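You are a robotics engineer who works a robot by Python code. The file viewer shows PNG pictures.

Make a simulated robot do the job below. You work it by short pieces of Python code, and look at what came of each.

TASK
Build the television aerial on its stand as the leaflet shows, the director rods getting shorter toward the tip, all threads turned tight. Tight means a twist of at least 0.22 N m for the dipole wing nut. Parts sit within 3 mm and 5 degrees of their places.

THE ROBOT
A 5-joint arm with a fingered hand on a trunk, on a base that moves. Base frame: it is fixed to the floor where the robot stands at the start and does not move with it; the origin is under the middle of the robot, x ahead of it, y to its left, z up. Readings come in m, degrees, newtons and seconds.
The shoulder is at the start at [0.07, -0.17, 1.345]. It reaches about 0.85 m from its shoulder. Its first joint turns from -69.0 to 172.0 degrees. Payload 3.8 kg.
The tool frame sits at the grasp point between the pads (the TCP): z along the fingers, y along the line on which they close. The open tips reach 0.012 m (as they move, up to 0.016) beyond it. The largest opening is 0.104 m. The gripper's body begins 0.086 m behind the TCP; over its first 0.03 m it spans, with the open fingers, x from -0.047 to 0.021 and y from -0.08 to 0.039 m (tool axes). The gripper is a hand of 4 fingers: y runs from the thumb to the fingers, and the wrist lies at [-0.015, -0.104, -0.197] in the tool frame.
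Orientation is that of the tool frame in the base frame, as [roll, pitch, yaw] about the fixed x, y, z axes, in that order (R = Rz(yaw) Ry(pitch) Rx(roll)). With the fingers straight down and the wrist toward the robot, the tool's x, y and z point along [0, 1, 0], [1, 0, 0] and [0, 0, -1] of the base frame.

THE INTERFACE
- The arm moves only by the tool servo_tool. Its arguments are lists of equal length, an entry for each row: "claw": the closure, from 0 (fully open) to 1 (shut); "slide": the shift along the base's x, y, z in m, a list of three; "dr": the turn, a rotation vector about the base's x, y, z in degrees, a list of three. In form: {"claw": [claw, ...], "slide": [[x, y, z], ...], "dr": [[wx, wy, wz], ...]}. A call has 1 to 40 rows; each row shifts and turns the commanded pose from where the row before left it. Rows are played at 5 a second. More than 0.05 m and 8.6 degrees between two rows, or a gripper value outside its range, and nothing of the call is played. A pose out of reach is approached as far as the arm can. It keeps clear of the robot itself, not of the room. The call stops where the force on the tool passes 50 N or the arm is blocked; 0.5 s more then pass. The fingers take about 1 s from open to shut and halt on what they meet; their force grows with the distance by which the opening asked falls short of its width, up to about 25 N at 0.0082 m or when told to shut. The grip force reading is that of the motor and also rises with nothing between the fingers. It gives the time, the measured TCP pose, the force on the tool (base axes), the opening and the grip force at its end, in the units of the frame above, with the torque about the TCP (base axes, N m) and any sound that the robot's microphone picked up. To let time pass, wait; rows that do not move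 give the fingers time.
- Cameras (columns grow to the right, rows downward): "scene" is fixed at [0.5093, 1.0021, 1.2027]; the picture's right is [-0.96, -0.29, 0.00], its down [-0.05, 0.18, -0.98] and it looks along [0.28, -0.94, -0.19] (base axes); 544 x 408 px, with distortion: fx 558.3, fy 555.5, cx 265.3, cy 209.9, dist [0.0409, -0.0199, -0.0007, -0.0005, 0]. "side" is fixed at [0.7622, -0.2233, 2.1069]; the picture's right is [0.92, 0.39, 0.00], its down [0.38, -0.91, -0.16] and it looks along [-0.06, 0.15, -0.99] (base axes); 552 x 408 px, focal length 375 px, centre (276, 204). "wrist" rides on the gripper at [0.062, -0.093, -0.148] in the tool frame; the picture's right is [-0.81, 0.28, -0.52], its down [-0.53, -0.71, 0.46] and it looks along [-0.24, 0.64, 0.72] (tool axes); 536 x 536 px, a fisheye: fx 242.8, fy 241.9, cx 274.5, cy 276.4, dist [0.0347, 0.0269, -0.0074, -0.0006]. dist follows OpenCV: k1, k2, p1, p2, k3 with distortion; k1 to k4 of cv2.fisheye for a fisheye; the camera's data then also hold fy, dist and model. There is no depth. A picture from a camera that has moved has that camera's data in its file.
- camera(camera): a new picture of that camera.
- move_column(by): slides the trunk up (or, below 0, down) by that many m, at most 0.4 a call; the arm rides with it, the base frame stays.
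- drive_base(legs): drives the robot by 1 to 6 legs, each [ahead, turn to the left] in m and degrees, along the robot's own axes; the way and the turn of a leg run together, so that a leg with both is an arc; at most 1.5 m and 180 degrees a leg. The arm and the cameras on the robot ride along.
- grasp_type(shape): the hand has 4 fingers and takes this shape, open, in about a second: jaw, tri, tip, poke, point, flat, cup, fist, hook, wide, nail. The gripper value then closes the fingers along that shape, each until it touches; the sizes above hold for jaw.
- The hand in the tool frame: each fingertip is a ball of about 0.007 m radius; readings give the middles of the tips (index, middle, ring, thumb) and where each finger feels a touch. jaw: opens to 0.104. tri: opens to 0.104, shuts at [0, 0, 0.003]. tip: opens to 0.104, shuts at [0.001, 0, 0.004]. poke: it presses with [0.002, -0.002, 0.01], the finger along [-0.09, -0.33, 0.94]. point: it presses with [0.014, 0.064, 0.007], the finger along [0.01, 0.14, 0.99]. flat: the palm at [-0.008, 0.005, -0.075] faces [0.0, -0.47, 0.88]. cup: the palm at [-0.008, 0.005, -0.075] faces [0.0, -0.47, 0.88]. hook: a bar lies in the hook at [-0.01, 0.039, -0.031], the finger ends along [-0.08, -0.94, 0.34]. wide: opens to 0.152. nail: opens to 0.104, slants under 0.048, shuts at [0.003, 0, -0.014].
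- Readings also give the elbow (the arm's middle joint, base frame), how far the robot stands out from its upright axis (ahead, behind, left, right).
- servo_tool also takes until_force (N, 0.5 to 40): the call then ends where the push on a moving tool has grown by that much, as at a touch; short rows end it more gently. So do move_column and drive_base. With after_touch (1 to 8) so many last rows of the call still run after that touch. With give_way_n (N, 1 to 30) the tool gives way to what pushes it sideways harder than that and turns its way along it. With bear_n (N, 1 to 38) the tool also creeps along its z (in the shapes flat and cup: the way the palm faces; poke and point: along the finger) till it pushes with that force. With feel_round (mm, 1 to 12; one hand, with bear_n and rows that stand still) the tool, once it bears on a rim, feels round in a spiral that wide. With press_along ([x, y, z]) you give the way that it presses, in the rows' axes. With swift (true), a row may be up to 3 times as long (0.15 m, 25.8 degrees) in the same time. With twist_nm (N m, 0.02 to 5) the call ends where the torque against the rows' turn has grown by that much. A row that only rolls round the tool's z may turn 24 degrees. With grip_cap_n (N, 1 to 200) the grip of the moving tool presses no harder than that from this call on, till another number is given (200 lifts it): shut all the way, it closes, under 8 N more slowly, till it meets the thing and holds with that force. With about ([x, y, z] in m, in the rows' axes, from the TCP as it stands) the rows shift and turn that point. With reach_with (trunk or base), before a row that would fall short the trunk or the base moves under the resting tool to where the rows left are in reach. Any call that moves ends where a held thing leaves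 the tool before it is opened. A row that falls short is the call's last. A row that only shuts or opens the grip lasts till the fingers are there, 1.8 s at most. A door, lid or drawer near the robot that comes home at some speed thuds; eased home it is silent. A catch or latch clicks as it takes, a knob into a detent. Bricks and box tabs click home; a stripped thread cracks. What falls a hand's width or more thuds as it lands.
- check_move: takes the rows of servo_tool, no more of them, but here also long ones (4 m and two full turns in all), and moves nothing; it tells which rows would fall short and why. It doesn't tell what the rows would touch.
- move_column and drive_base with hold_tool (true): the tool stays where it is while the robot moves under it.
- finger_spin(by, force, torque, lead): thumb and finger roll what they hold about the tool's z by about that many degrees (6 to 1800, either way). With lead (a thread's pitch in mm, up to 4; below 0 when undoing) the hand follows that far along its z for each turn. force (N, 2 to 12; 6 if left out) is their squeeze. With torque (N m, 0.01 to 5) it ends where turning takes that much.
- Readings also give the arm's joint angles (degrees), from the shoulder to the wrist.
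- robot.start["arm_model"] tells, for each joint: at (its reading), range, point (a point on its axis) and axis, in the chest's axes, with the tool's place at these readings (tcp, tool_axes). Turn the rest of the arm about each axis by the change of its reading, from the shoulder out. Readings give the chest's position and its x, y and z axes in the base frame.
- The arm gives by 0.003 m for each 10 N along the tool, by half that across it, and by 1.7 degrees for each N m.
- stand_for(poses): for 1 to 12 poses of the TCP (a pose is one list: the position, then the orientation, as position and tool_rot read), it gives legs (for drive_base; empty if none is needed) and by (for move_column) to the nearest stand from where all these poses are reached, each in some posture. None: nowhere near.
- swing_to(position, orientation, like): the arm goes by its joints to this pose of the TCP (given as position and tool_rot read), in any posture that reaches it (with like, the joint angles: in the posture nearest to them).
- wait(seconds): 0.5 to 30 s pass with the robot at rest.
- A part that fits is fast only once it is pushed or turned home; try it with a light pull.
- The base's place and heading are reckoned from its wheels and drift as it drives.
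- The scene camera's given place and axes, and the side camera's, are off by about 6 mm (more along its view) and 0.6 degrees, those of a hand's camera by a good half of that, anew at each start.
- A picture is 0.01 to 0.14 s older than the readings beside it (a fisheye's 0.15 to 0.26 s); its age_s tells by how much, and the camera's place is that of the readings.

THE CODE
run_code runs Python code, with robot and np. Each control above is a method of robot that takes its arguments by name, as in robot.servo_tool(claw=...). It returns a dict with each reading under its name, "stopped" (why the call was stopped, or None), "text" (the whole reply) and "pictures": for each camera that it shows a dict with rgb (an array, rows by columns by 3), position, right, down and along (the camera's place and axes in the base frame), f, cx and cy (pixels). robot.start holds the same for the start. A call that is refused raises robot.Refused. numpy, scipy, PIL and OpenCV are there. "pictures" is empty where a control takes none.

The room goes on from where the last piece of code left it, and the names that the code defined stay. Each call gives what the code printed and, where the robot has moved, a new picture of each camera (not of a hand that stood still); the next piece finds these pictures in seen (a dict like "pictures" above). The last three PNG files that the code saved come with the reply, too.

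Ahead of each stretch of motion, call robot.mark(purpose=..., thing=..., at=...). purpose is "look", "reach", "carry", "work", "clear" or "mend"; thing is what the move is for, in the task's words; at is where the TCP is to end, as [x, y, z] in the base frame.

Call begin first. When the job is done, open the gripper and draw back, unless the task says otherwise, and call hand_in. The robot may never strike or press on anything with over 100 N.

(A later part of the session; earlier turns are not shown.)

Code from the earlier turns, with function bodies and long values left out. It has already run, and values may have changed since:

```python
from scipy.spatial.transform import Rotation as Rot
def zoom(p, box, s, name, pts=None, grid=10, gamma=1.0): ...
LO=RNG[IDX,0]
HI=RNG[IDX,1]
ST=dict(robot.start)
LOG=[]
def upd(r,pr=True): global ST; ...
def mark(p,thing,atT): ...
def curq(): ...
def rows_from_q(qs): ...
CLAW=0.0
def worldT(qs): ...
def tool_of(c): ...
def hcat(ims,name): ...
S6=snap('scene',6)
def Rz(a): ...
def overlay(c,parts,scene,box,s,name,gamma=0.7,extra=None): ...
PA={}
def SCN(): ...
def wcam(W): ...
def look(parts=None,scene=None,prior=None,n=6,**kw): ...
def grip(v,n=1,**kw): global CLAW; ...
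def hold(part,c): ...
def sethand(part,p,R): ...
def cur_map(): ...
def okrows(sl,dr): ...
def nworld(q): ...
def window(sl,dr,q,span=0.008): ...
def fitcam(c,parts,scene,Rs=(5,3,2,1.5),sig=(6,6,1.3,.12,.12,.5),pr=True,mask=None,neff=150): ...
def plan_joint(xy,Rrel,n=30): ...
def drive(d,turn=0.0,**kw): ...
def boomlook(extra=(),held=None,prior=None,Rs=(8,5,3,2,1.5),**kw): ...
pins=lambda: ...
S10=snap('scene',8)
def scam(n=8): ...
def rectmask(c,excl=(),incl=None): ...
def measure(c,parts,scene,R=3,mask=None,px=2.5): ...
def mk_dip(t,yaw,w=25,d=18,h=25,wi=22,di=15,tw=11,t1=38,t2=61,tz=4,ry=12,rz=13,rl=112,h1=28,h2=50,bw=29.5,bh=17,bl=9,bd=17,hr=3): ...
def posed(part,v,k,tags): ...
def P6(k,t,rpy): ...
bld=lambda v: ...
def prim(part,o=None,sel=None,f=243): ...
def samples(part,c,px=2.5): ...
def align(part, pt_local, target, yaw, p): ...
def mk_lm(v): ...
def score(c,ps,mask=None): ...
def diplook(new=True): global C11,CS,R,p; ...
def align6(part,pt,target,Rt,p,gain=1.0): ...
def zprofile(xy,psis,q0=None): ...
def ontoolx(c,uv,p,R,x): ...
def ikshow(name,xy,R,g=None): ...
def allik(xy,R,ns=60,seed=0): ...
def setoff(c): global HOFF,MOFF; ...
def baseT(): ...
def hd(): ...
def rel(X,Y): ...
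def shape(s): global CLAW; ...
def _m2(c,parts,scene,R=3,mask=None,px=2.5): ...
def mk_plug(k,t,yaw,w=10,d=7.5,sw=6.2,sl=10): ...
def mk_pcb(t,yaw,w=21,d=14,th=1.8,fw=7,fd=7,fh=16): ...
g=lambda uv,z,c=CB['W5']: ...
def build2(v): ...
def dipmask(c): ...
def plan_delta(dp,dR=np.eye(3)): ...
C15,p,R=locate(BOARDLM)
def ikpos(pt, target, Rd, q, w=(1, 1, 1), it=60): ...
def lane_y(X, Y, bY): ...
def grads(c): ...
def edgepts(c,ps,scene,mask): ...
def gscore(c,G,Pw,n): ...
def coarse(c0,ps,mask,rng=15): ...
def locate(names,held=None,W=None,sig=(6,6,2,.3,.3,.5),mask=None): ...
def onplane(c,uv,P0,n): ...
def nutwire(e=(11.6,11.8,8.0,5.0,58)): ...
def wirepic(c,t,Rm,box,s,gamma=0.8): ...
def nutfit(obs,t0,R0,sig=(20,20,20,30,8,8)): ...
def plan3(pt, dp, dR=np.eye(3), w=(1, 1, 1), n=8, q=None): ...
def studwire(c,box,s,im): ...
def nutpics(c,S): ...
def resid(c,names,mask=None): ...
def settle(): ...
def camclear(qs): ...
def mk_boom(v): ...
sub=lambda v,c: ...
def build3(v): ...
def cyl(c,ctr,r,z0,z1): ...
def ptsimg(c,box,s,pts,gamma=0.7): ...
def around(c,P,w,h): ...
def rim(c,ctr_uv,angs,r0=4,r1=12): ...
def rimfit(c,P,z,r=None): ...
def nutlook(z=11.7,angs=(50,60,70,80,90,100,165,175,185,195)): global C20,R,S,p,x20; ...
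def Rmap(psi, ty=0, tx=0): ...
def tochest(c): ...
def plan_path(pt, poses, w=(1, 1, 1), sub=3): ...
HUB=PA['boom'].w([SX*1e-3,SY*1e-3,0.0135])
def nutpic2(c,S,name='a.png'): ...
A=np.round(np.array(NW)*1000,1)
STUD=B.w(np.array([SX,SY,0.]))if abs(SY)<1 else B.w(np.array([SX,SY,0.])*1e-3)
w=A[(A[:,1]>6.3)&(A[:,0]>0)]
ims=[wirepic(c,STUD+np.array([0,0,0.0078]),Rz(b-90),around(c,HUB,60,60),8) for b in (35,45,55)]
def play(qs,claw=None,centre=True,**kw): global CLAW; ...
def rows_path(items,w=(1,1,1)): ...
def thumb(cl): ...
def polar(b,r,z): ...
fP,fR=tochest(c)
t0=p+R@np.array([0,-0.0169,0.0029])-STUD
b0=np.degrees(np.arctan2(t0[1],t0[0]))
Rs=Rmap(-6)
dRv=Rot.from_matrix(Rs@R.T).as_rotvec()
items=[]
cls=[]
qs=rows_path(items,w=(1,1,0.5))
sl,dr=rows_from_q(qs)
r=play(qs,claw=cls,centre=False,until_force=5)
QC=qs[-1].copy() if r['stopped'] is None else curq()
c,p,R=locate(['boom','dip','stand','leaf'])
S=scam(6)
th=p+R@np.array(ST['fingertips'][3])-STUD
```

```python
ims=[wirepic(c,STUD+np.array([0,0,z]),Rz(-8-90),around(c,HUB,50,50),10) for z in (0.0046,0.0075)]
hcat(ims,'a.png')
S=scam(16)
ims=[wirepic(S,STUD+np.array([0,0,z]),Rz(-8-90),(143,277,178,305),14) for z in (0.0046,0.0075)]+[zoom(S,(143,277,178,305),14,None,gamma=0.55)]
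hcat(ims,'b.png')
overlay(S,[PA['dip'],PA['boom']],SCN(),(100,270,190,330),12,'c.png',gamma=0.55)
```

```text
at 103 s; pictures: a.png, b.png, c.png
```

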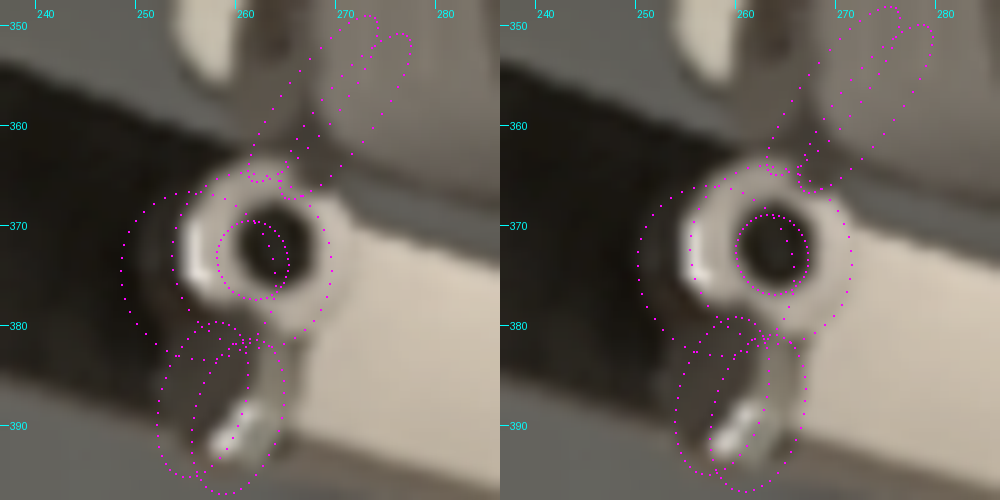

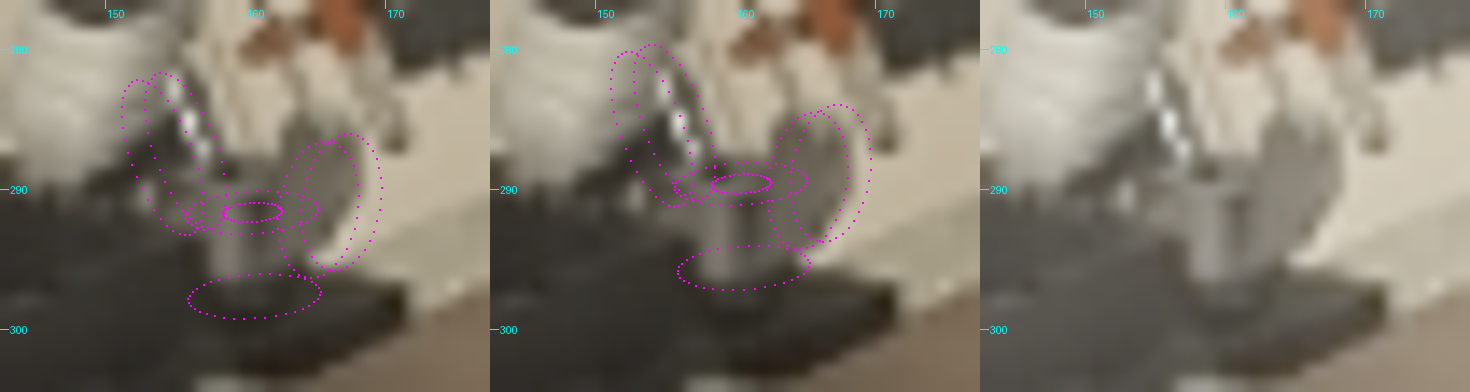

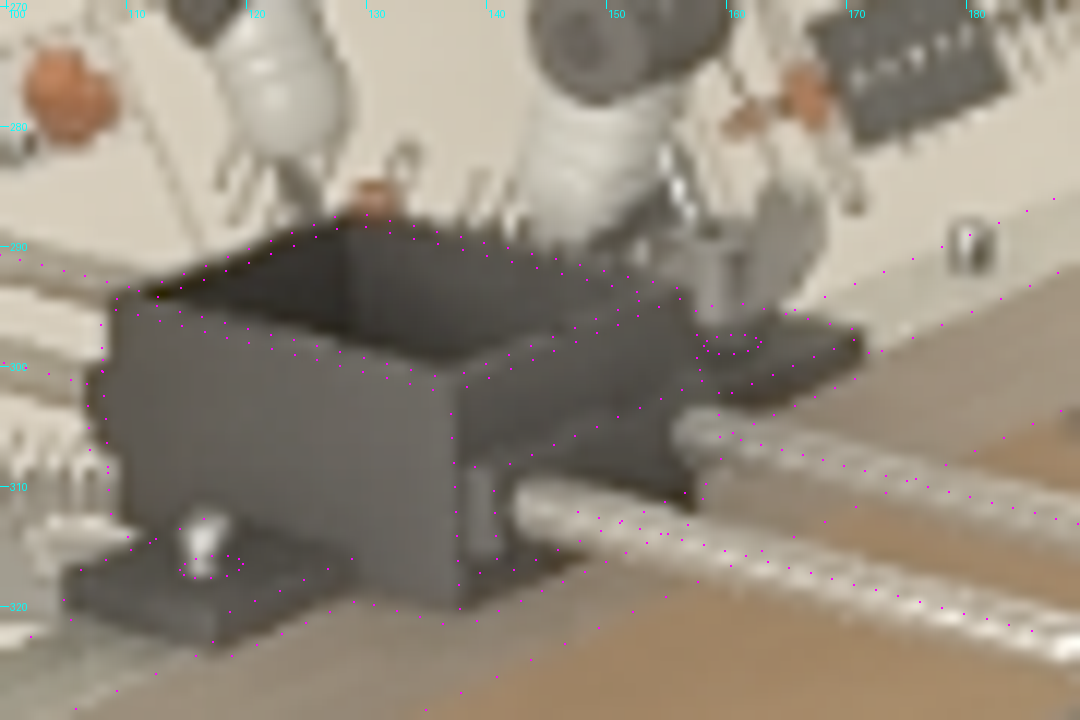

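```python
SREF=S; C22=c
L=[]
for k,v in list(globals().items()):
    if isinstance(v,dict) and 'rgb' in v and 'position' in v:
        L.append((k,v['rgb'].shape[:2],np.round(np.array(v['position'])*1000).tolist()))
for l in L: print(l)
for l in LOG[-40:]:
    print(l.get('clock'),l.get('position'),l.get('tool_rot'),l.get('contact_force'),l.get('ft_torque'),l.get('finger_gap'),(l.get('stopped') or '')[:50])
```

```text
('v', (1100, 1100), [636.0, 605.0, 1118.0])
('SC', (408, 544), [509.0, 1002.0, 1203.0])
('SD', (408, 552), [762.0, -223.0, 2107.0])
('W0', (536, 536), [318.0, -175.0, 1176.0])
('sd', (408, 552), [762.0, -223.0, 2107.0])
('W1', (536, 536), [518.0, 379.0, 1177.0])
('S1', (408, 544), [509.0, 1002.0, 1203.0])
('D1', (408, 552), [762.0, -223.0, 2107.0])
('c1', (536, 536), [401.0, 501.0, 1177.0])
('c', (536, 536), [685.0, 634.0, 1111.0])
('W3', (536, 536), [752.0, -236.0, 1130.0])
('W4', (536, 536), [784.0, -461.0, 1088.0])
('W5', (536, 536), [735.0, -605.0, 1073.0])
('W2', (536, 536), [395.0, -101.0, 1176.0])
('W', (536, 536), [518.0, 379.0, 1177.0])
('S5', (408, 544), [509.0, 1002.0, 1203.0])
('W6', (536, 536), [751.0, -609.0, 1014.0])
('S6', (408, 544), [509.0, 1002.0, 1203.0])
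('D6', (408, 552), [762.0, -223.0, 2107.0])
('c6', (536, 536), [884.0, -392.0, 1014.0])
('C6', (536, 536), [881.0, -393.0, 1013.0])
('C7', (536, 536), [892.0, -367.0, 1023.0])
('C8', (536, 536), [892.0, -365.0, 998.0])
('C9', (536, 536), [690.0, -20.0, 1119.0])
('C10', (536, 536), [678.0, 502.0, 1140.0])
('S10', (408, 544), [509.0, 1002.0, 1203.0])
('CS', (408, 544), [228.0, 1097.0, 1211.0])
('C11', (536, 536), [662.0, 521.0, 1100.0])
('C12', (536, 536), [662.0, 522.0, 1224.0])
('C13', (536, 536), [624.0, -11.0, 1055.0])
('C14', (536, 536), [630.0, -20.0, 1003.0])
('C15', (536, 536), [629.0, -19.0, 989.0])
('C16', (536, 536), [631.0, -19.0, 1049.0])
('S', (408, 544), [227.0, 1097.0, 1211.0])
('C17', (536, 536), [637.0, 605.0, 1118.0])
('C18', (536, 536), [638.0, 592.0, 1114.0])
('c0', (536, 536), [632.0, 595.0, 1116.0])
('C19', (536, 536), [637.0, 592.0, 1112.0])
('C20', (536, 536), [687.0, 648.0, 1110.0])
('C21', (536, 536), [684.0, 654.0, 1109.0])
('cw', (536, 536), [828.0, 461.0, 1111.0])
('SREF', (408, 544), [227.0, 1097.0, 1211.0])
('C22', (536, 536), [685.0, 634.0, 1111.0])
44.5 [0.8621, 0.4068, 0.9639] [179.4, 2.4, 165.7] [0.6, 0.0, -1.1] [0.04, -0.02, 0.03] 0.0313 
46.1 [0.863, 0.409, 0.9577] [179.4, 2.4, 165.8] [-1.3, -1.3, 3.0] [0.0, 0.02, 0.05] 0.0311 the force on the tool changed by as much as was as
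47.4 [0.8636, 0.4094, 0.9555] [179.4, 2.4, 165.8] [0.0, 0.3, -1.2] [0.01, 0.01, -0.02] 0.0398 
49.4 [0.8635, 0.4105, 1.0799] [179.3, 2.3, 165.6] [0.0, -0.4, 0.0] [-0.01, -0.02, -0.02] 0.0407 
52.5 [0.7438, -0.0579, 1.0809] [179.3, 2.4, 165.6] [0.1, -0.4, 1.5] [0.02, -0.01, -0.02] 0.0407 
53.4 [0.7426, -0.0592, 1.0811] [179.3, 2.4, 165.6] [-0.4, -0.2, 0.5] [-0.02, 0.0, 0.0] 0.0971 
57.1 [0.6811, -0.2529, 0.9093] [-180.0, -0.2, 78.5] [-0.1, 0.1, 0.5] [0.01, 0.02, -0.02] 0.0272 
58.0 [0.6861, -0.2625, 0.9022] [-180.0, -0.2, 78.6] [0.4, 0.7, -0.9] [0.0, 0.0, -0.03] 0.024 
59.2 [0.685, -0.2628, 0.8561] [-179.8, -0.2, 78.6] [0.2, -0.6, -0.1] [0.03, 0.0, 0.01] 0.0225 
60.1 [0.6858, -0.2607, 0.8555] [-179.7, -0.2, 78.6] [0.1, -0.1, -0.6] [0.0, -0.01, 0.0] 0.0225 
61.9 [0.6865, -0.2609, 0.8418] [-179.9, -0.2, 78.6] [-0.9, -0.4, 1.6] [0.0, 0.08, 0.0] 0.0225 the force on the tool changed by as much as was as
62.5 [0.686, -0.2605, 0.842] [-179.9, -0.3, 78.6] [-0.7, -0.3, 2.7] [-0.02, -0.02, 0.02] 0.0096 
63.5 [0.6869, -0.261, 0.8415] [-179.9, -0.2, 78.6] [0.6, -0.2, -0.3] [0.0, 0.0, 0.02] 0.0104 
64.8 [0.6853, -0.2622, 0.9] [-179.8, -0.2, 78.6] [-0.7, 0.3, 0.6] [0.0, 0.02, -0.03] 0.0092 
66.8 [0.7283, -0.1107, 0.9622] [-180.0, 0.1, 76.2] [-0.4, -0.1, -0.5] [0.0, 0.0, 0.0] 0.0087 
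67.6 [0.7272, -0.1109, 0.9717] [179.9, 0.0, 76.2] [0.2, -0.1, 0.0] [0.01, 0.0, 0.01] 0.0087 
70.6 [0.843, 0.3375, 0.9742] [-180.0, -0.1, 76.4] [-0.2, -0.3, -1.0] [0.01, -0.02, -0.01] 0.0072 
71.6 [0.8448, 0.3406, 0.9623] [-179.8, -6.1, 76.4] [0.1, 0.7, -0.6] [-0.02, -0.04, 0.0] 0.0073 
72.1 [0.8449, 0.3409, 0.9622] [-179.8, -6.1, 76.4] [0.3, 0.9, -0.5] [-0.03, 0.01, -0.03] 0.0073 
73.2 [0.8433, 0.3449, 0.9636] [-179.8, -6.1, 76.4] [-0.4, 0.0, -0.2] [-0.01, 0.02, 0.02] 0.0073 
73.7 [0.8433, 0.3447, 0.9635] [-179.8, -6.1, 76.4] [-0.5, -1.0, -0.4] [0.01, -0.02, 0.04] 0.0073 
74.7 [0.8434, 0.3442, 0.9605] [-179.7, -6.1, 76.9] [0.6, -0.8, 0.5] [0.01, -0.01, 0.01] 0.0072 
75.2 [0.8433, 0.344, 0.9604] [-179.7, -6.1, 76.8] [0.8, -0.7, 1.3] [-0.02, -0.01, 0.01] 0.0065 
77.8 [0.8379, 0.3491, 0.9611] [-176.5, -3.3, 41.9] [0.3, 0.7, 0.3] [0.01, 0.04, -0.02] 0.0051 
78.3 [0.8378, 0.3492, 0.961] [-176.5, -3.4, 41.8] [-0.1, -0.3, 0.8] [-0.01, 0.01, -0.03] 0.0052 
79.6 [0.8368, 0.3457, 0.9614] [-176.6, -3.3, 41.7] [0.9, 0.0, 0.3] [0.0, 0.01, 0.01] 0.0052 
80.1 [0.8367, 0.3456, 0.9614] [-176.6, -3.3, 41.7] [0.4, -0.5, -0.4] [-0.02, 0.01, 0.01] 0.0052 
82.9 [0.8504, 0.3445, 0.9637] [179.5, 8.4, 101.8] [-0.2, 0.5, -0.2] [-0.01, -0.02, 0.03] 0.0021 
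83.4 [0.8504, 0.3444, 0.9636] [179.5, 8.3, 101.7] [0.0, -0.1, -0.6] [-0.02, 0.0, 0.01] 0.0031 
84.4 [0.8472, 0.3415, 0.9593] [176.2, -5.4, 97.6] [0.7, 0.7, -1.2] [0.03, -0.01, 0.02] 0.0034 
84.9 [0.8471, 0.3417, 0.9593] [176.3, -5.3, 97.6] [0.6, 0.4, -0.2] [-0.05, -0.05, -0.01] 0.0034 
88.1 [0.84, 0.3462, 0.9592] [-176.9, 0.3, 42.0] [2.0, -2.7, -2.0] [-0.05, -0.02, -0.02] 0.002 
88.6 [0.8399, 0.3463, 0.9592] [-177.0, 0.4, 42.1] [0.9, -3.6, -1.6] [-0.02, -0.02, -0.01] 0.002 
90.4 [0.8374, 0.3478, 0.9598] [-177.0, 0.4, 42.1] [-1.1, 0.0, 0.3] [0.02, 0.02, -0.02] 0.0217 
91.6 [0.8475, 0.3584, 0.9571] [-175.7, -0.1, 47.6] [0.7, 0.0, 0.0] [-0.01, -0.01, 0.0] 0.0213 
92.1 [0.8475, 0.3584, 0.9571] [-175.7, -0.1, 47.6] [0.2, 0.0, -0.8] [-0.01, 0.0, 0.0] 0.0213 
99.3 [0.8474, 0.3586, 0.9571] [-175.7, -0.2, 47.6] [0.5, -0.5, 0.3] [-0.02, 0.01, 0.04] 0.0176 it turns too hard, or the strokes slip, at about 0
99.8 [0.8474, 0.3584, 0.957] [-175.7, -0.1, 47.6] [0.1, -0.6, -0.7] [0.01, -0.04, 0.07] 0.0186 
102.7 [0.8878, 0.3519, 0.9623] [-179.6, -1.0, 69.3] [-0.3, 1.5, -0.4] [0.02, -0.04, -0.03] 0.0375 stopped in row 9: the force on the tool changed by
103.2 [0.8881, 0.3519, 0.9622] [-179.5, -1.0, 69.3] [1.6, 1.7, 0.5] [-0.01, 0.03, -0.09] 0.0373
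at 103 s; pictures: none, as the robot has not moved
```

```python
print(LOG[-4]['text'][-500:])
ims=[]
for k in ['C10','C11','C12','C17']:
    cc=globals()[k]; ims.append(zoom(cc,around(cc,STUD+[0,0,0.006],36,36),10,None,gamma=0.7))
hcat(ims,'a.png')
ims=[zoom(S10,(143,277,190,305),14,None,gamma=0.6),zoom(S6,(143,277,190,305),14,None,gamma=0.6)]
hcat(ims,'b.png')
print([k for k in PA])
NP=np.array([0.0,0,0])
ims=[]
for k in ['C13','C14','C15','C16']:
    cc=globals()[k]; pp,RR=tool_of(cc); ims.append(zoom(cc,around(cc,tool_of(C15)[0] if k!='C16' else pp,60,60),6,None,gamma=0.7))
hcat(ims,'c.png')
```

```text
0.0247, -0.0062, -0.0569], [-0.0003, -0.0159, 0.0022]]
joint angles: [11.6, 31.8, 0.0, 71.7, 0.0, -96.3, 107.8]
elbow: [0.6395, 0.1553, 1.2068]
trunk travel left (down, up): [-0.935, 0.005]
robot x, y, heading: [0.2664, 0.0933, 75.7]
stands out: [0.522, 0.272, 0.309, 0.545]
chest position: [0.2648, 0.0911, 1.483]
chest axes: [[0.2488, 0.9685, 0.0], [-0.9685, 0.2488, 0.0002], [0.0002, -0.0001, 1.0]]
fingers rolled: 78.0
strokes: 2
stopped: it turns too hard, or the strokes slip, at about 0.05 N m
['board', 'a', 'b', 'c', 'd', 'e', 'f', 'g', 'h', 'r1', 'r2', 'r3', 'r4', 'lid', 'cap', 'dip', 'boom', 'stand', 'leaf', 'table', 'plug1', 'plug2', 'pcb']
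at 103 s; pictures: a.png, b.png, c.png
```

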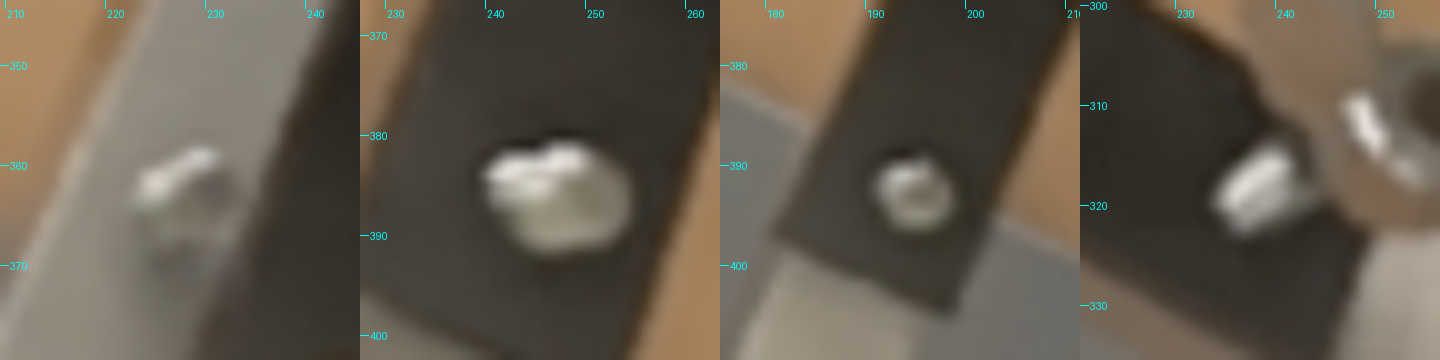

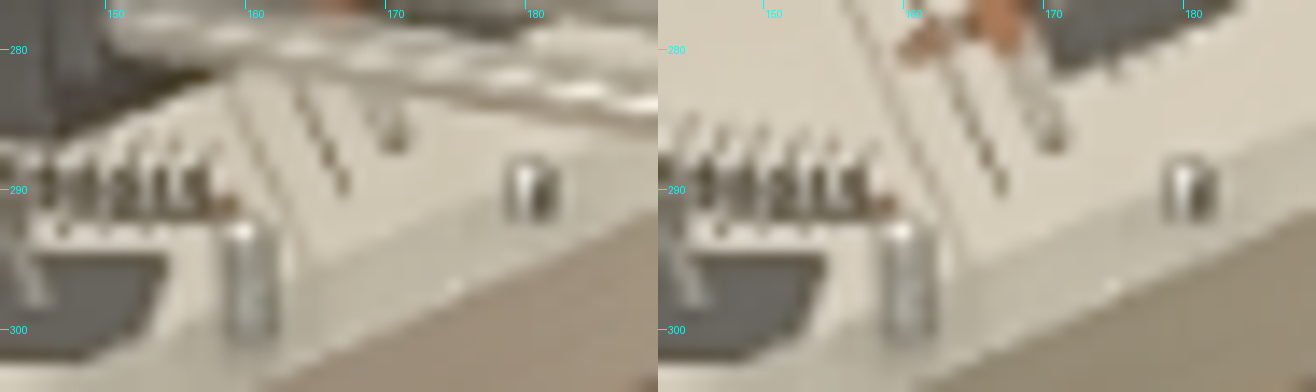

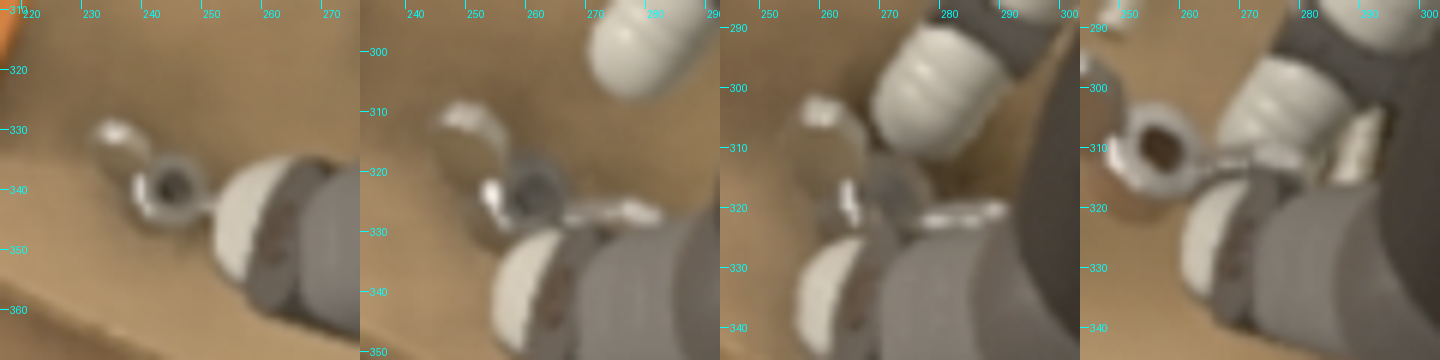

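```python
QC=curq(); fP,fR=tochest(c)
t0=p+R@thumb(0.62)-STUD; b0=np.degrees(np.arctan2(t0[1],t0[0])); print(np.round(t0*1000,1),b0)
items=[(thumb(0.62),polar(b0-15*k,0.0155,0.0193),Rs) for k in range(1,13)]
qs=rows_path(items,w=(1,1,0.5))
mark('work','dipole wing nut',worldT(qs[-1])[0])
r=play(qs,centre=False,until_force=8); QC=qs[-1].copy() if r['stopped'] is None else curq()
print(r['fingertips'],r.get('touch'))
settle(); print(ST['mean force'],ST['fingertips'],ST['touch'])
c,p,R=locate(['boom','dip','stand','leaf']); S=scam(12)
th=p+R@np.array(ST['fingertips'][3])-STUD; print('thumb',np.round(th*1000,1),np.degrees(np.arctan2(th[1],th[0])))
nutpic2(c,S)
```

```text
[13.3  7.6 21. ] 29.73602397342565
orientation gives: max [1.  0.2 0.3] last [ 1.   0.2 -0.3]
t 106.1 stop: None | T [0.7371 0.5569 0.9608] rot [-178.9, -0.5, 69.8] F [-0.5, 0.2, -0.2] tq [-0.02, 0.05, 0.01] gap 0.0387 gf 0.1
[[0.0004, 0.0267, 0.0034], [-0.0086, -0.0028, -0.0464], [-0.025, -0.0073, -0.0545], [0.0028, -0.0281, 0.0018]] None
[0.22, -0.42, -0.19] [[0.0004, 0.0267, 0.0034], [-0.0086, -0.0028, -0.0464], [-0.025, -0.0073, -0.0545], [0.0006, -0.0287, 0.0024]] [None, None, None, [-0.0082, -0.026, 0.0005]]
score 0.66 d [ 7.2  -7.8  -1.3  -0.23 -0.17 -0.38] TCP map [742.4 552.9 965.4] psi -5.54 tilt [-1.06  0.24]
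thumb [-15.1  -7.3  19.2] -154.19678166571694
at 107 s; pictures: scene, wrist, side, a.png
```

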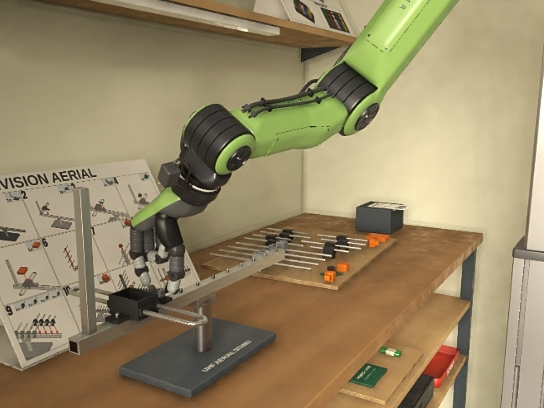

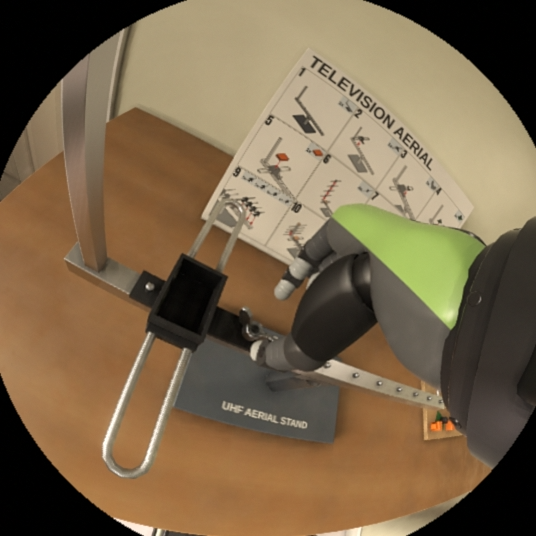

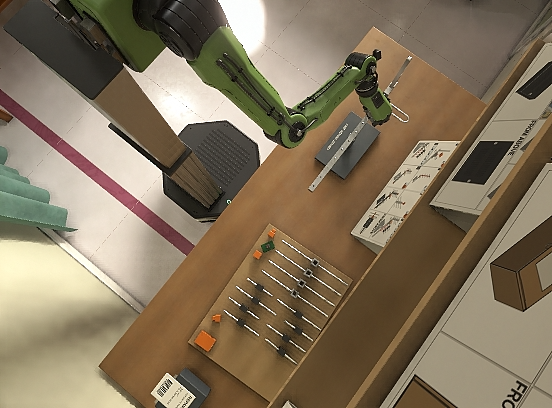

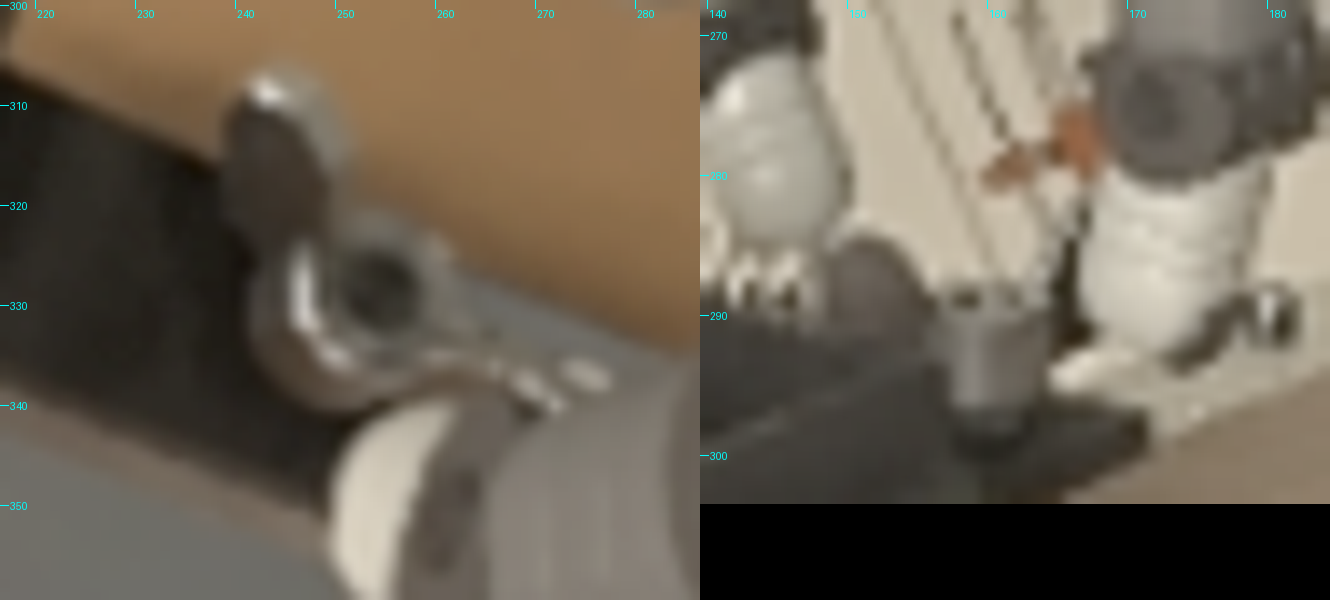

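```python
C23=c; S23=scam(24)
ims=[wirepic(c,STUD+np.array([0,0,0.0075]),Rz(b-90),around(c,HUB,50,50),10) for b in (45,55)]
hcat(ims,'a.png')
ims=[wirepic(S23,STUD+np.array([0,0,0.0075]),Rz(55-90),(143,277,178,305),14),zoom(S23,(143,277,178,305),14,None,gamma=0.55),zoom(SREF,(143,277,178,305),14,None,gamma=0.55)]
hcat(ims,'b.png')
print(r['text'])
g=lambda s:s['rgbf'].mean(2)
print(np.round(g(S23)[285:301,157:165]).astype(int)); print(np.round(g(SREF)[285:301,157:165]).astype(int))
```

```text
clock: 106.1
position: [0.857, 0.345, 0.9608]
tool_rot: [-178.9, -0.5, 69.8]
contact_force: [-0.5, 0.2, -0.2]
ft_torque: [-0.02, 0.05, 0.01]
finger_gap: 0.0387
gripper_force: 0.1
shape: tip
fingertips: [[0.0004, 0.0267, 0.0034], [-0.0086, -0.0028, -0.0464], [-0.025, -0.0073, -0.0545], [0.0028, -0.0281, 0.0018]]
joint angles: [1.8, 35.8, 0.0, 81.6, 0.0, -86.1, 93.9]
elbow: [0.6485, 0.1059, 1.2091]
joints allow a turn about the tool's z of: [0.0, 0.0]
trunk travel left (down, up): [-0.935, 0.005]
robot x, y, heading: [0.2664, 0.0934, 75.7]
stands out: [0.482, 0.272, 0.309, 0.563]
chest position: [0.2645, 0.0923, 1.4826]
chest axes: [[0.2486, 0.9686, -0.0009], [-0.9686, 0.2486, 0.0001], [0.0003, 0.0008, 1.0]]
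[[162 164 152 132 162 164 166 134]
 [165 166 166 131 154 168 156 113]
 [155 149 168 147 133 162 137 137]
 [117  97  93 112  92  95 121  98]
 [ 85  50  44 102  92  67 110 102]
 [ 75  88  91 104  97  92  68  53]
 [ 65  82  94  84  71  60  52  55]
 [ 68  79  92  74  61  58  60  58]
 [ 64  81  95  76  64  63  63  57]
 [ 43  80  96  78  67  65  61  61]
 [ 40  80  98  81  70  66  61  52]
 [ 37  78  93  76  63  58  46  32]
 [ 28  40  48  42  42  37  24  26]
 [ 28  26  33  34  40  32  18  27]
 [ 30  20  20  19  20  17  22  28]
 [ 31  23  18  16  17  21  27  27]]
[[ 79 125 156 132 163 165 123  81]
 [ 82  90 162 134 154 154  80  70]
 [162  81 135 136 132 141  73  74]
 [110  63  60  81  84  89  70  74]
 [ 85  51  39  69  75  66  72  77]
 [ 80  89  87  87  75  65  74  78]
 [ 74  85  88  62  41  57  74  77]
 [ 77  86  94  68  45  64  77  76]
 [ 71  86  96  70  50  63  77  76]
 [ 46  86  97  70  54  67  77  75]
 [ 41  87  97  76  63  70  66  60]
 [ 37  77  90  70  58  50  40  34]
 [ 28  39  49  42  41  33  29  36]
 [ 29  28  37  38  40  32  29  37]
 [ 30  26  25  24  25  25  32  37]
 [ 33  30  25  25  27  30  35  32]]
at 107 s; pictures: a.png, b.png
```

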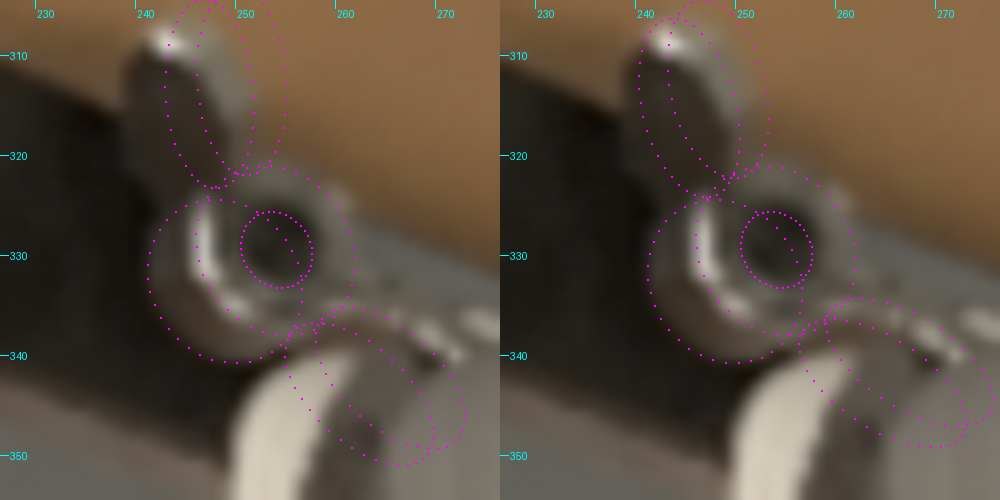

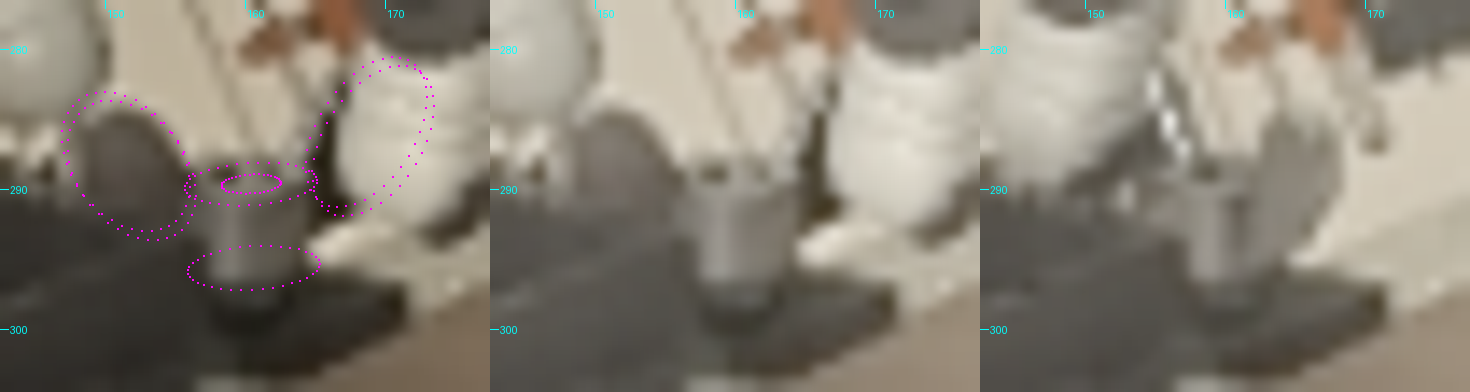

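```python
print([ (l.get('clock'),l.get('mean force'),l.get('fingertips')[3],l.get('touch')) for l in LOG[-4:]])
fP,fR=tochest(c)
t0=p+R@thumb(0.62)-STUD; b0=np.degrees(np.arctan2(t0[1],t0[0])); print(np.round(t0*1000,1),b0)
bs=np.linspace(b0,-280,9)[1:]
items=[(thumb(0.62),polar(b,0.0148,0.0197),Rs) for b in bs]
qs=rows_path(items,w=(1,1,0.5))
mark('work','dipole wing nut',worldT(qs[-1])[0])
r=play(qs,centre=False,until_force=6); QC=qs[-1].copy() if r['stopped'] is None else curq()
print(r['fingertips'],r.get('touch'))
def FT(f): return Rz(15.14)@np.array(f)
r=upd(robot.wait(seconds=0.5),pr=False); print('F',np.round(FT(r['mean force']),2),r['fingertips'][3],r.get('touch'))
c,p,R=locate(['boom','dip','stand','leaf']); S=scam(12)
th=p+R@np.array(ST['fingertips'][3])-STUD; print('thumb',np.round(th*1000,1),np.degrees(np.arctan2(th[1],th[0])))
nutpic2(c,S)
```

```text
[(102.7, None, [-0.001, -0.0233, 0.0022], [None, None, None, [-0.0084, -0.0257, 0.0001]]), (103.2, [0.61, 2.3, 0.38], [-0.0007, -0.0255, 0.0035], [None, None, None, [-0.0082, -0.026, 0.0005]]), (106.1, None, [0.0028, -0.0281, 0.0018], None), (106.6, [0.22, -0.42, -0.19], [0.0006, -0.0287, 0.0024], None)]
[-13.6  -8.   18.9] -149.44447658925523
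orientation gives: max [2.1 0.4 0.8] last [ 1.6  0.4 -0.7]
t 108.7 stop: None | T [0.7535 0.5784 0.9633] rot [-178.3, -0.9, 69.8] F [-1.8, 0.6, 0.3] tq [-0.03, 0.04, 0.0] gap 0.04 gf 0.1
[[0.0004, 0.0267, 0.0034], [-0.0086, -0.0028, -0.0464], [-0.025, -0.0073, -0.0545], [-0.0004, -0.0299, 0.0029]] [None, None, None, [-0.0018, -0.0248, 0.0036]]
F [-1.82  0.91  0.54] [0.0004, -0.0295, 0.0035] [None, None, None, [-0.0021, -0.024, 0.0034]]
score 0.68 d [ 7.56 -7.02 -1.25 -0.15 -0.13 -0.36] TCP map [757.8 575.1 966.6] psi -5.52 tilt [-1.47  0.66]
thumb [-0.6 14.8 19.6] 92.1579928258659
at 109 s; pictures: scene, wrist, side, a.png
```

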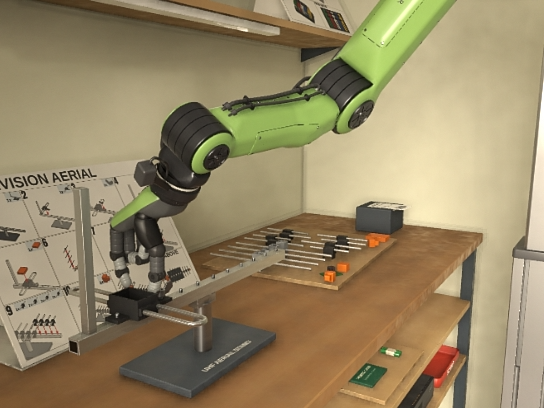

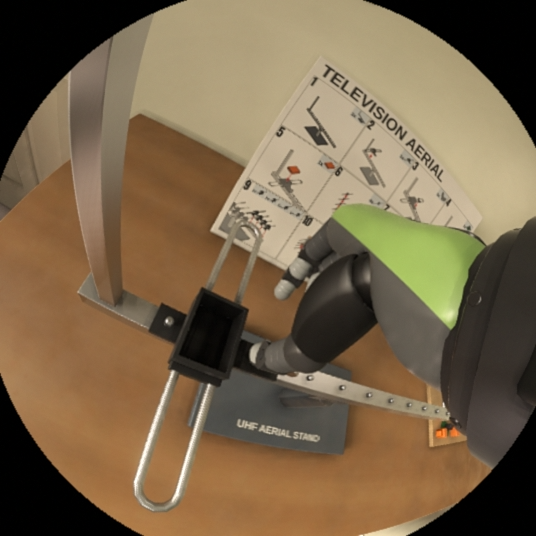

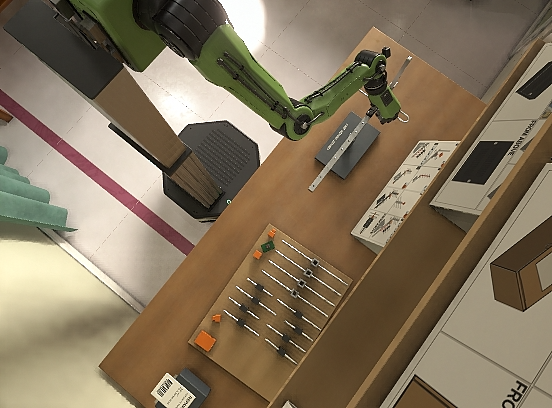

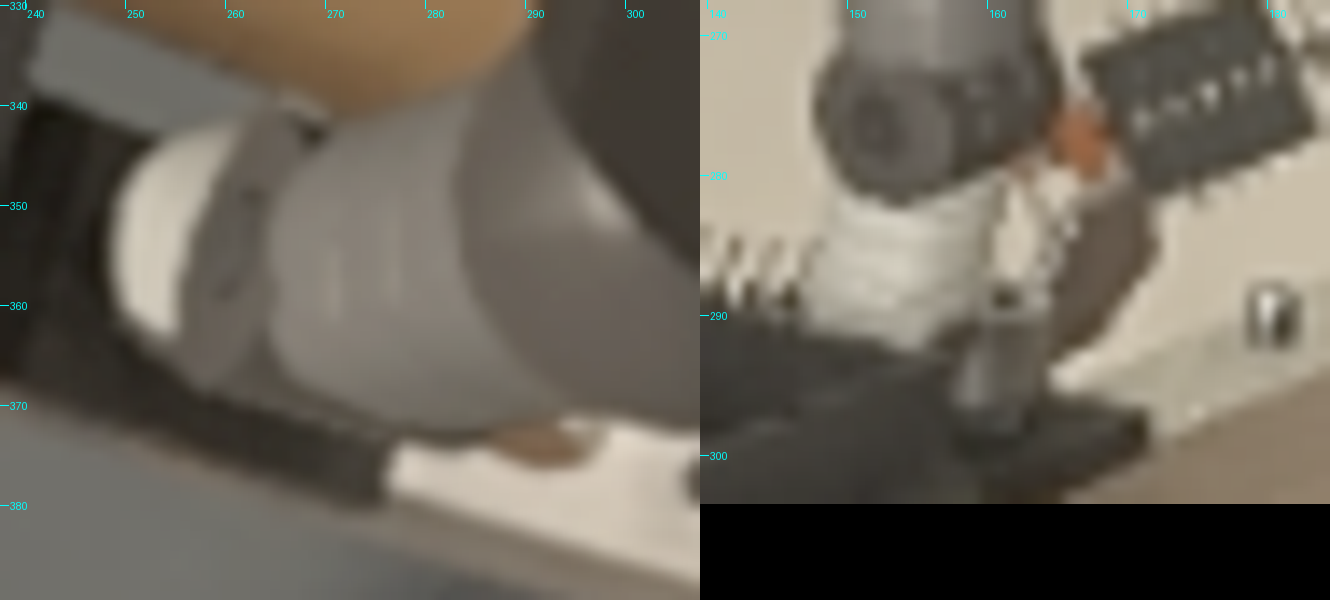

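```python
C24=c; S24=scam(32)
print(np.round(g(S24)[285:301,156:167]).astype(int)); print(np.round(g(S23)[285:301,156:167]).astype(int))
hcat([zoom(s,(150,280,174,302),20,None,gamma=0.55) for s in (SREF,S23,S24)],'a.png')
d=g(S24)-g(S23); im=np.clip(128+d*3,0,255).astype(np.uint8); zoom(np.dstack([im]*3),(60,170,300,400),4,'b.png',grid=20)
```

```text
[[152 135 125 109  91 155 167 169 121 104  58]
 [148 132 124 109  94 154 170 155 100 107  54]
 [149 130 115  98 112 136 166 134 130  78  48]
 [134 114 108 100  91  73  90 113 103  46  49]
 [122 123 114  90  85  36  53 111 123  59  52]
 [124 102  87  70  83  77  82  89  83  53  50]
 [102  61  44  38  56  48  48  56  61  50  44]
 [ 63  36  34  48  56  47  49  54  62  48  41]
 [ 53  46  42  70  65  52  50  56  57  54 117]
 [ 35  32  51  85  66  53  53  58  61 144 182]
 [ 32  38  62  87  68  55  57  57  52 116 156]
 [ 30  35  63  82  63  49  46  44  35  49  65]
 [ 31  29  37  43  39  40  45  27  30  32  35]
 [ 31  29  27  33  33  41  39  22  31  36  39]
 [ 31  29  22  22  23  24  24  29  33  36  37]
 [ 31  31  25  21  23  25  27  31  31  30  29]]
[[164 162 164 152 132 162 164 166 134 111  33]
 [169 165 166 166 131 154 168 156 113  90  27]
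 [174 155 149 168 147 133 162 137 137  57  25]
 [126 117  97  93 112  92  95 121  98  23  28]
 [ 45  85  50  44 102  92  67 110 102  35  25]
 [ 43  75  88  91 104  97  92  68  53  29  24]
 [ 56  65  82  94  84  71  60  52  55  30  17]
 [ 59  68  79  92  74  61  58  60  58  30  22]
 [ 52  64  81  95  76  64  63  63  57  47 119]
 [ 32  43  80  96  78  67  65  61  61 150 191]
 [ 30  40  80  98  81  70  66  61  52 121 158]
 [ 30  37  78  93  76  63  58  46  32  46  61]
 [ 30  28  40  48  42  42  37  24  26  27  31]
 [ 31  28  26  33  34  40  32  18  27  30  35]
 [ 31  30  20  20  19  20  17  22  28  31  33]
 [ 30  31  23  18  16  17  21  27  27  27  27]]
at 109 s; pictures: a.png, b.png
```

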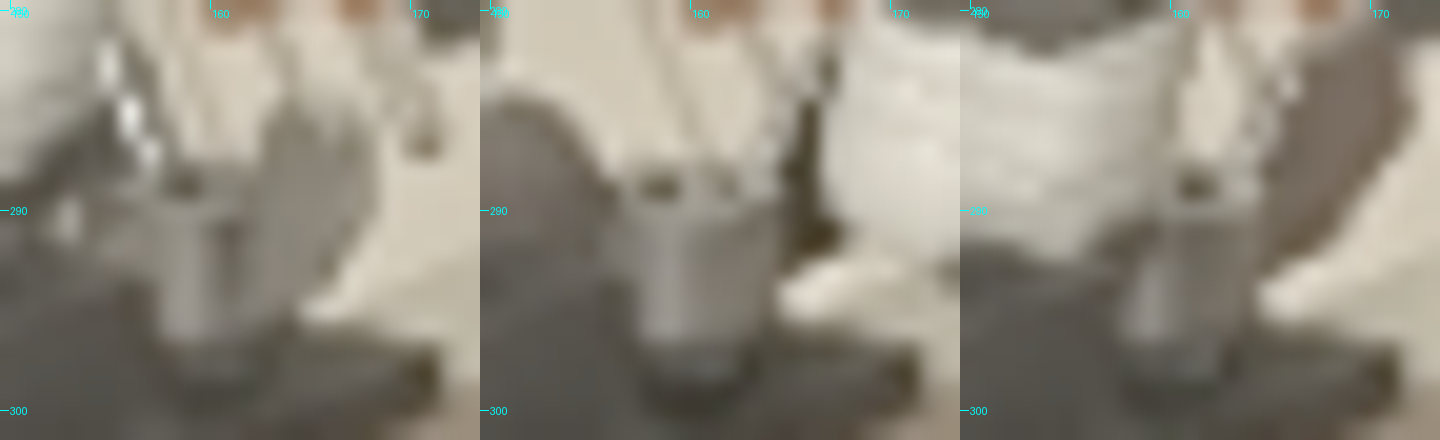

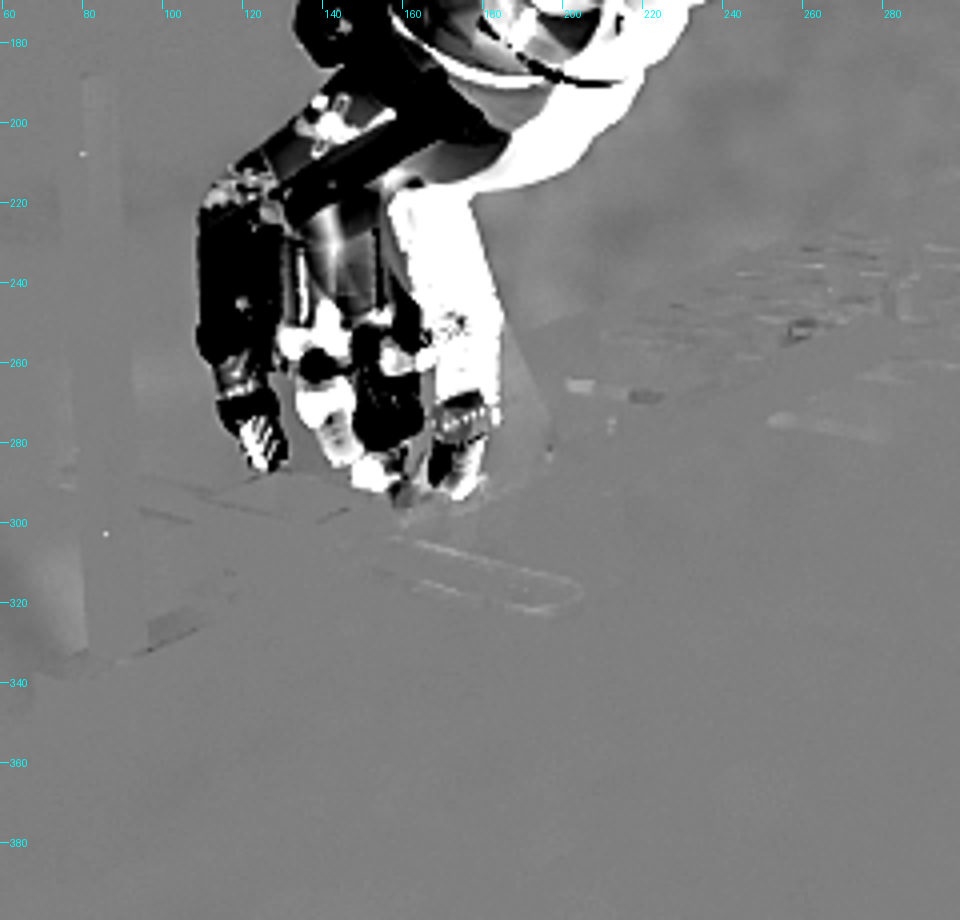

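```python
for b in (68,56,44):
    items=[(thumb(0.62),polar(b+6,0.0148,0.0197),Rs),(thumb(0.62),polar(b,0.0148,0.0197),Rs)]
    qs=rows_path(items,w=(1,1,0.5))
    r=play(qs,centre=False); QC=qs[-1].copy() if r['stopped'] is None else curq()
    print(r['fingertips'][3],r.get('touch'))
    r=upd(robot.wait(seconds=0.5),pr=False); F=FT(r['mean force']); print('F',np.round(F,2),r['fingertips'][3],r.get('touch'))
    if np.linalg.norm(F)>7: break
c,p,R=locate(['boom','dip','stand','leaf']); S=scam(12)
th=p+R@np.array(ST['fingertips'][3])-STUD; print('thumb',np.round(th*1000,1),np.degrees(np.arctan2(th[1],th[0])))
nutpic2(c,S)
```

```text
orientation gives: max [1.5 0.3 0.7] last [ 1.4  0.3 -0.6]
t 110.1 stop: None | T [0.7558 0.5775 0.9629] rot [-178.6, -0.7, 69.7] F [-3.2, 1.5, -0.2] tq [0.02, 0.0, -0.03] gap 0.0393 gf 0.0
[0.0002, -0.0281, 0.0025] [None, None, None, [-0.0043, -0.0245, 0.0027]]
F [-3.01  1.42 -0.6 ] [0.0002, -0.0281, 0.0025] [None, None, None, [-0.004, -0.0221, 0.0029]]
orientation gives: max [1.3 0.3 0.6] last [ 1.2  0.3 -0.5]
t 111.2 stop: None | T [0.7584 0.5764 0.9623] rot [-178.8, -0.4, 69.7] F [-2.7, 2.2, -0.9] tq [0.01, 0.01, -0.02] gap 0.0391 gf 0.0
[-0.0002, -0.0269, 0.0031] [None, None, None, [-0.0052, -0.0245, 0.0021]]
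F [-2.6   2.32  0.02] [-0.0002, -0.0269, 0.0031] [None, None, None, [-0.005, -0.0241, 0.0021]]
orientation gives: max [1.1 0.2 0.5] last [ 0.9  0.2 -0.4]
t 112.5 stop: None | T [0.7612 0.5737 0.9621] rot [-179.0, -0.3, 69.5] F [-1.9, 1.7, 0.0] tq [0.01, -0.02, -0.09] gap 0.0388 gf 0.1
[0.0013, -0.0269, 0.0032] [None, None, None, [-0.005, -0.0245, 0.0037]]
F [-1.79  2.7  -0.5 ] [0.0004, -0.0277, 0.0031] [None, None, None, [-0.0052, -0.0254, 0.0034]]
score 0.68 d [ 6.16 -7.35 -2.92 -0.03 -0.13 -0.31] TCP map [766.  571.2 966.9] psi -5.83 tilt [-0.87  0.25]
thumb [ 9.4 10.9 19.9] 49.233539168263604
at 113 s; pictures: scene, wrist, side, a.png
```

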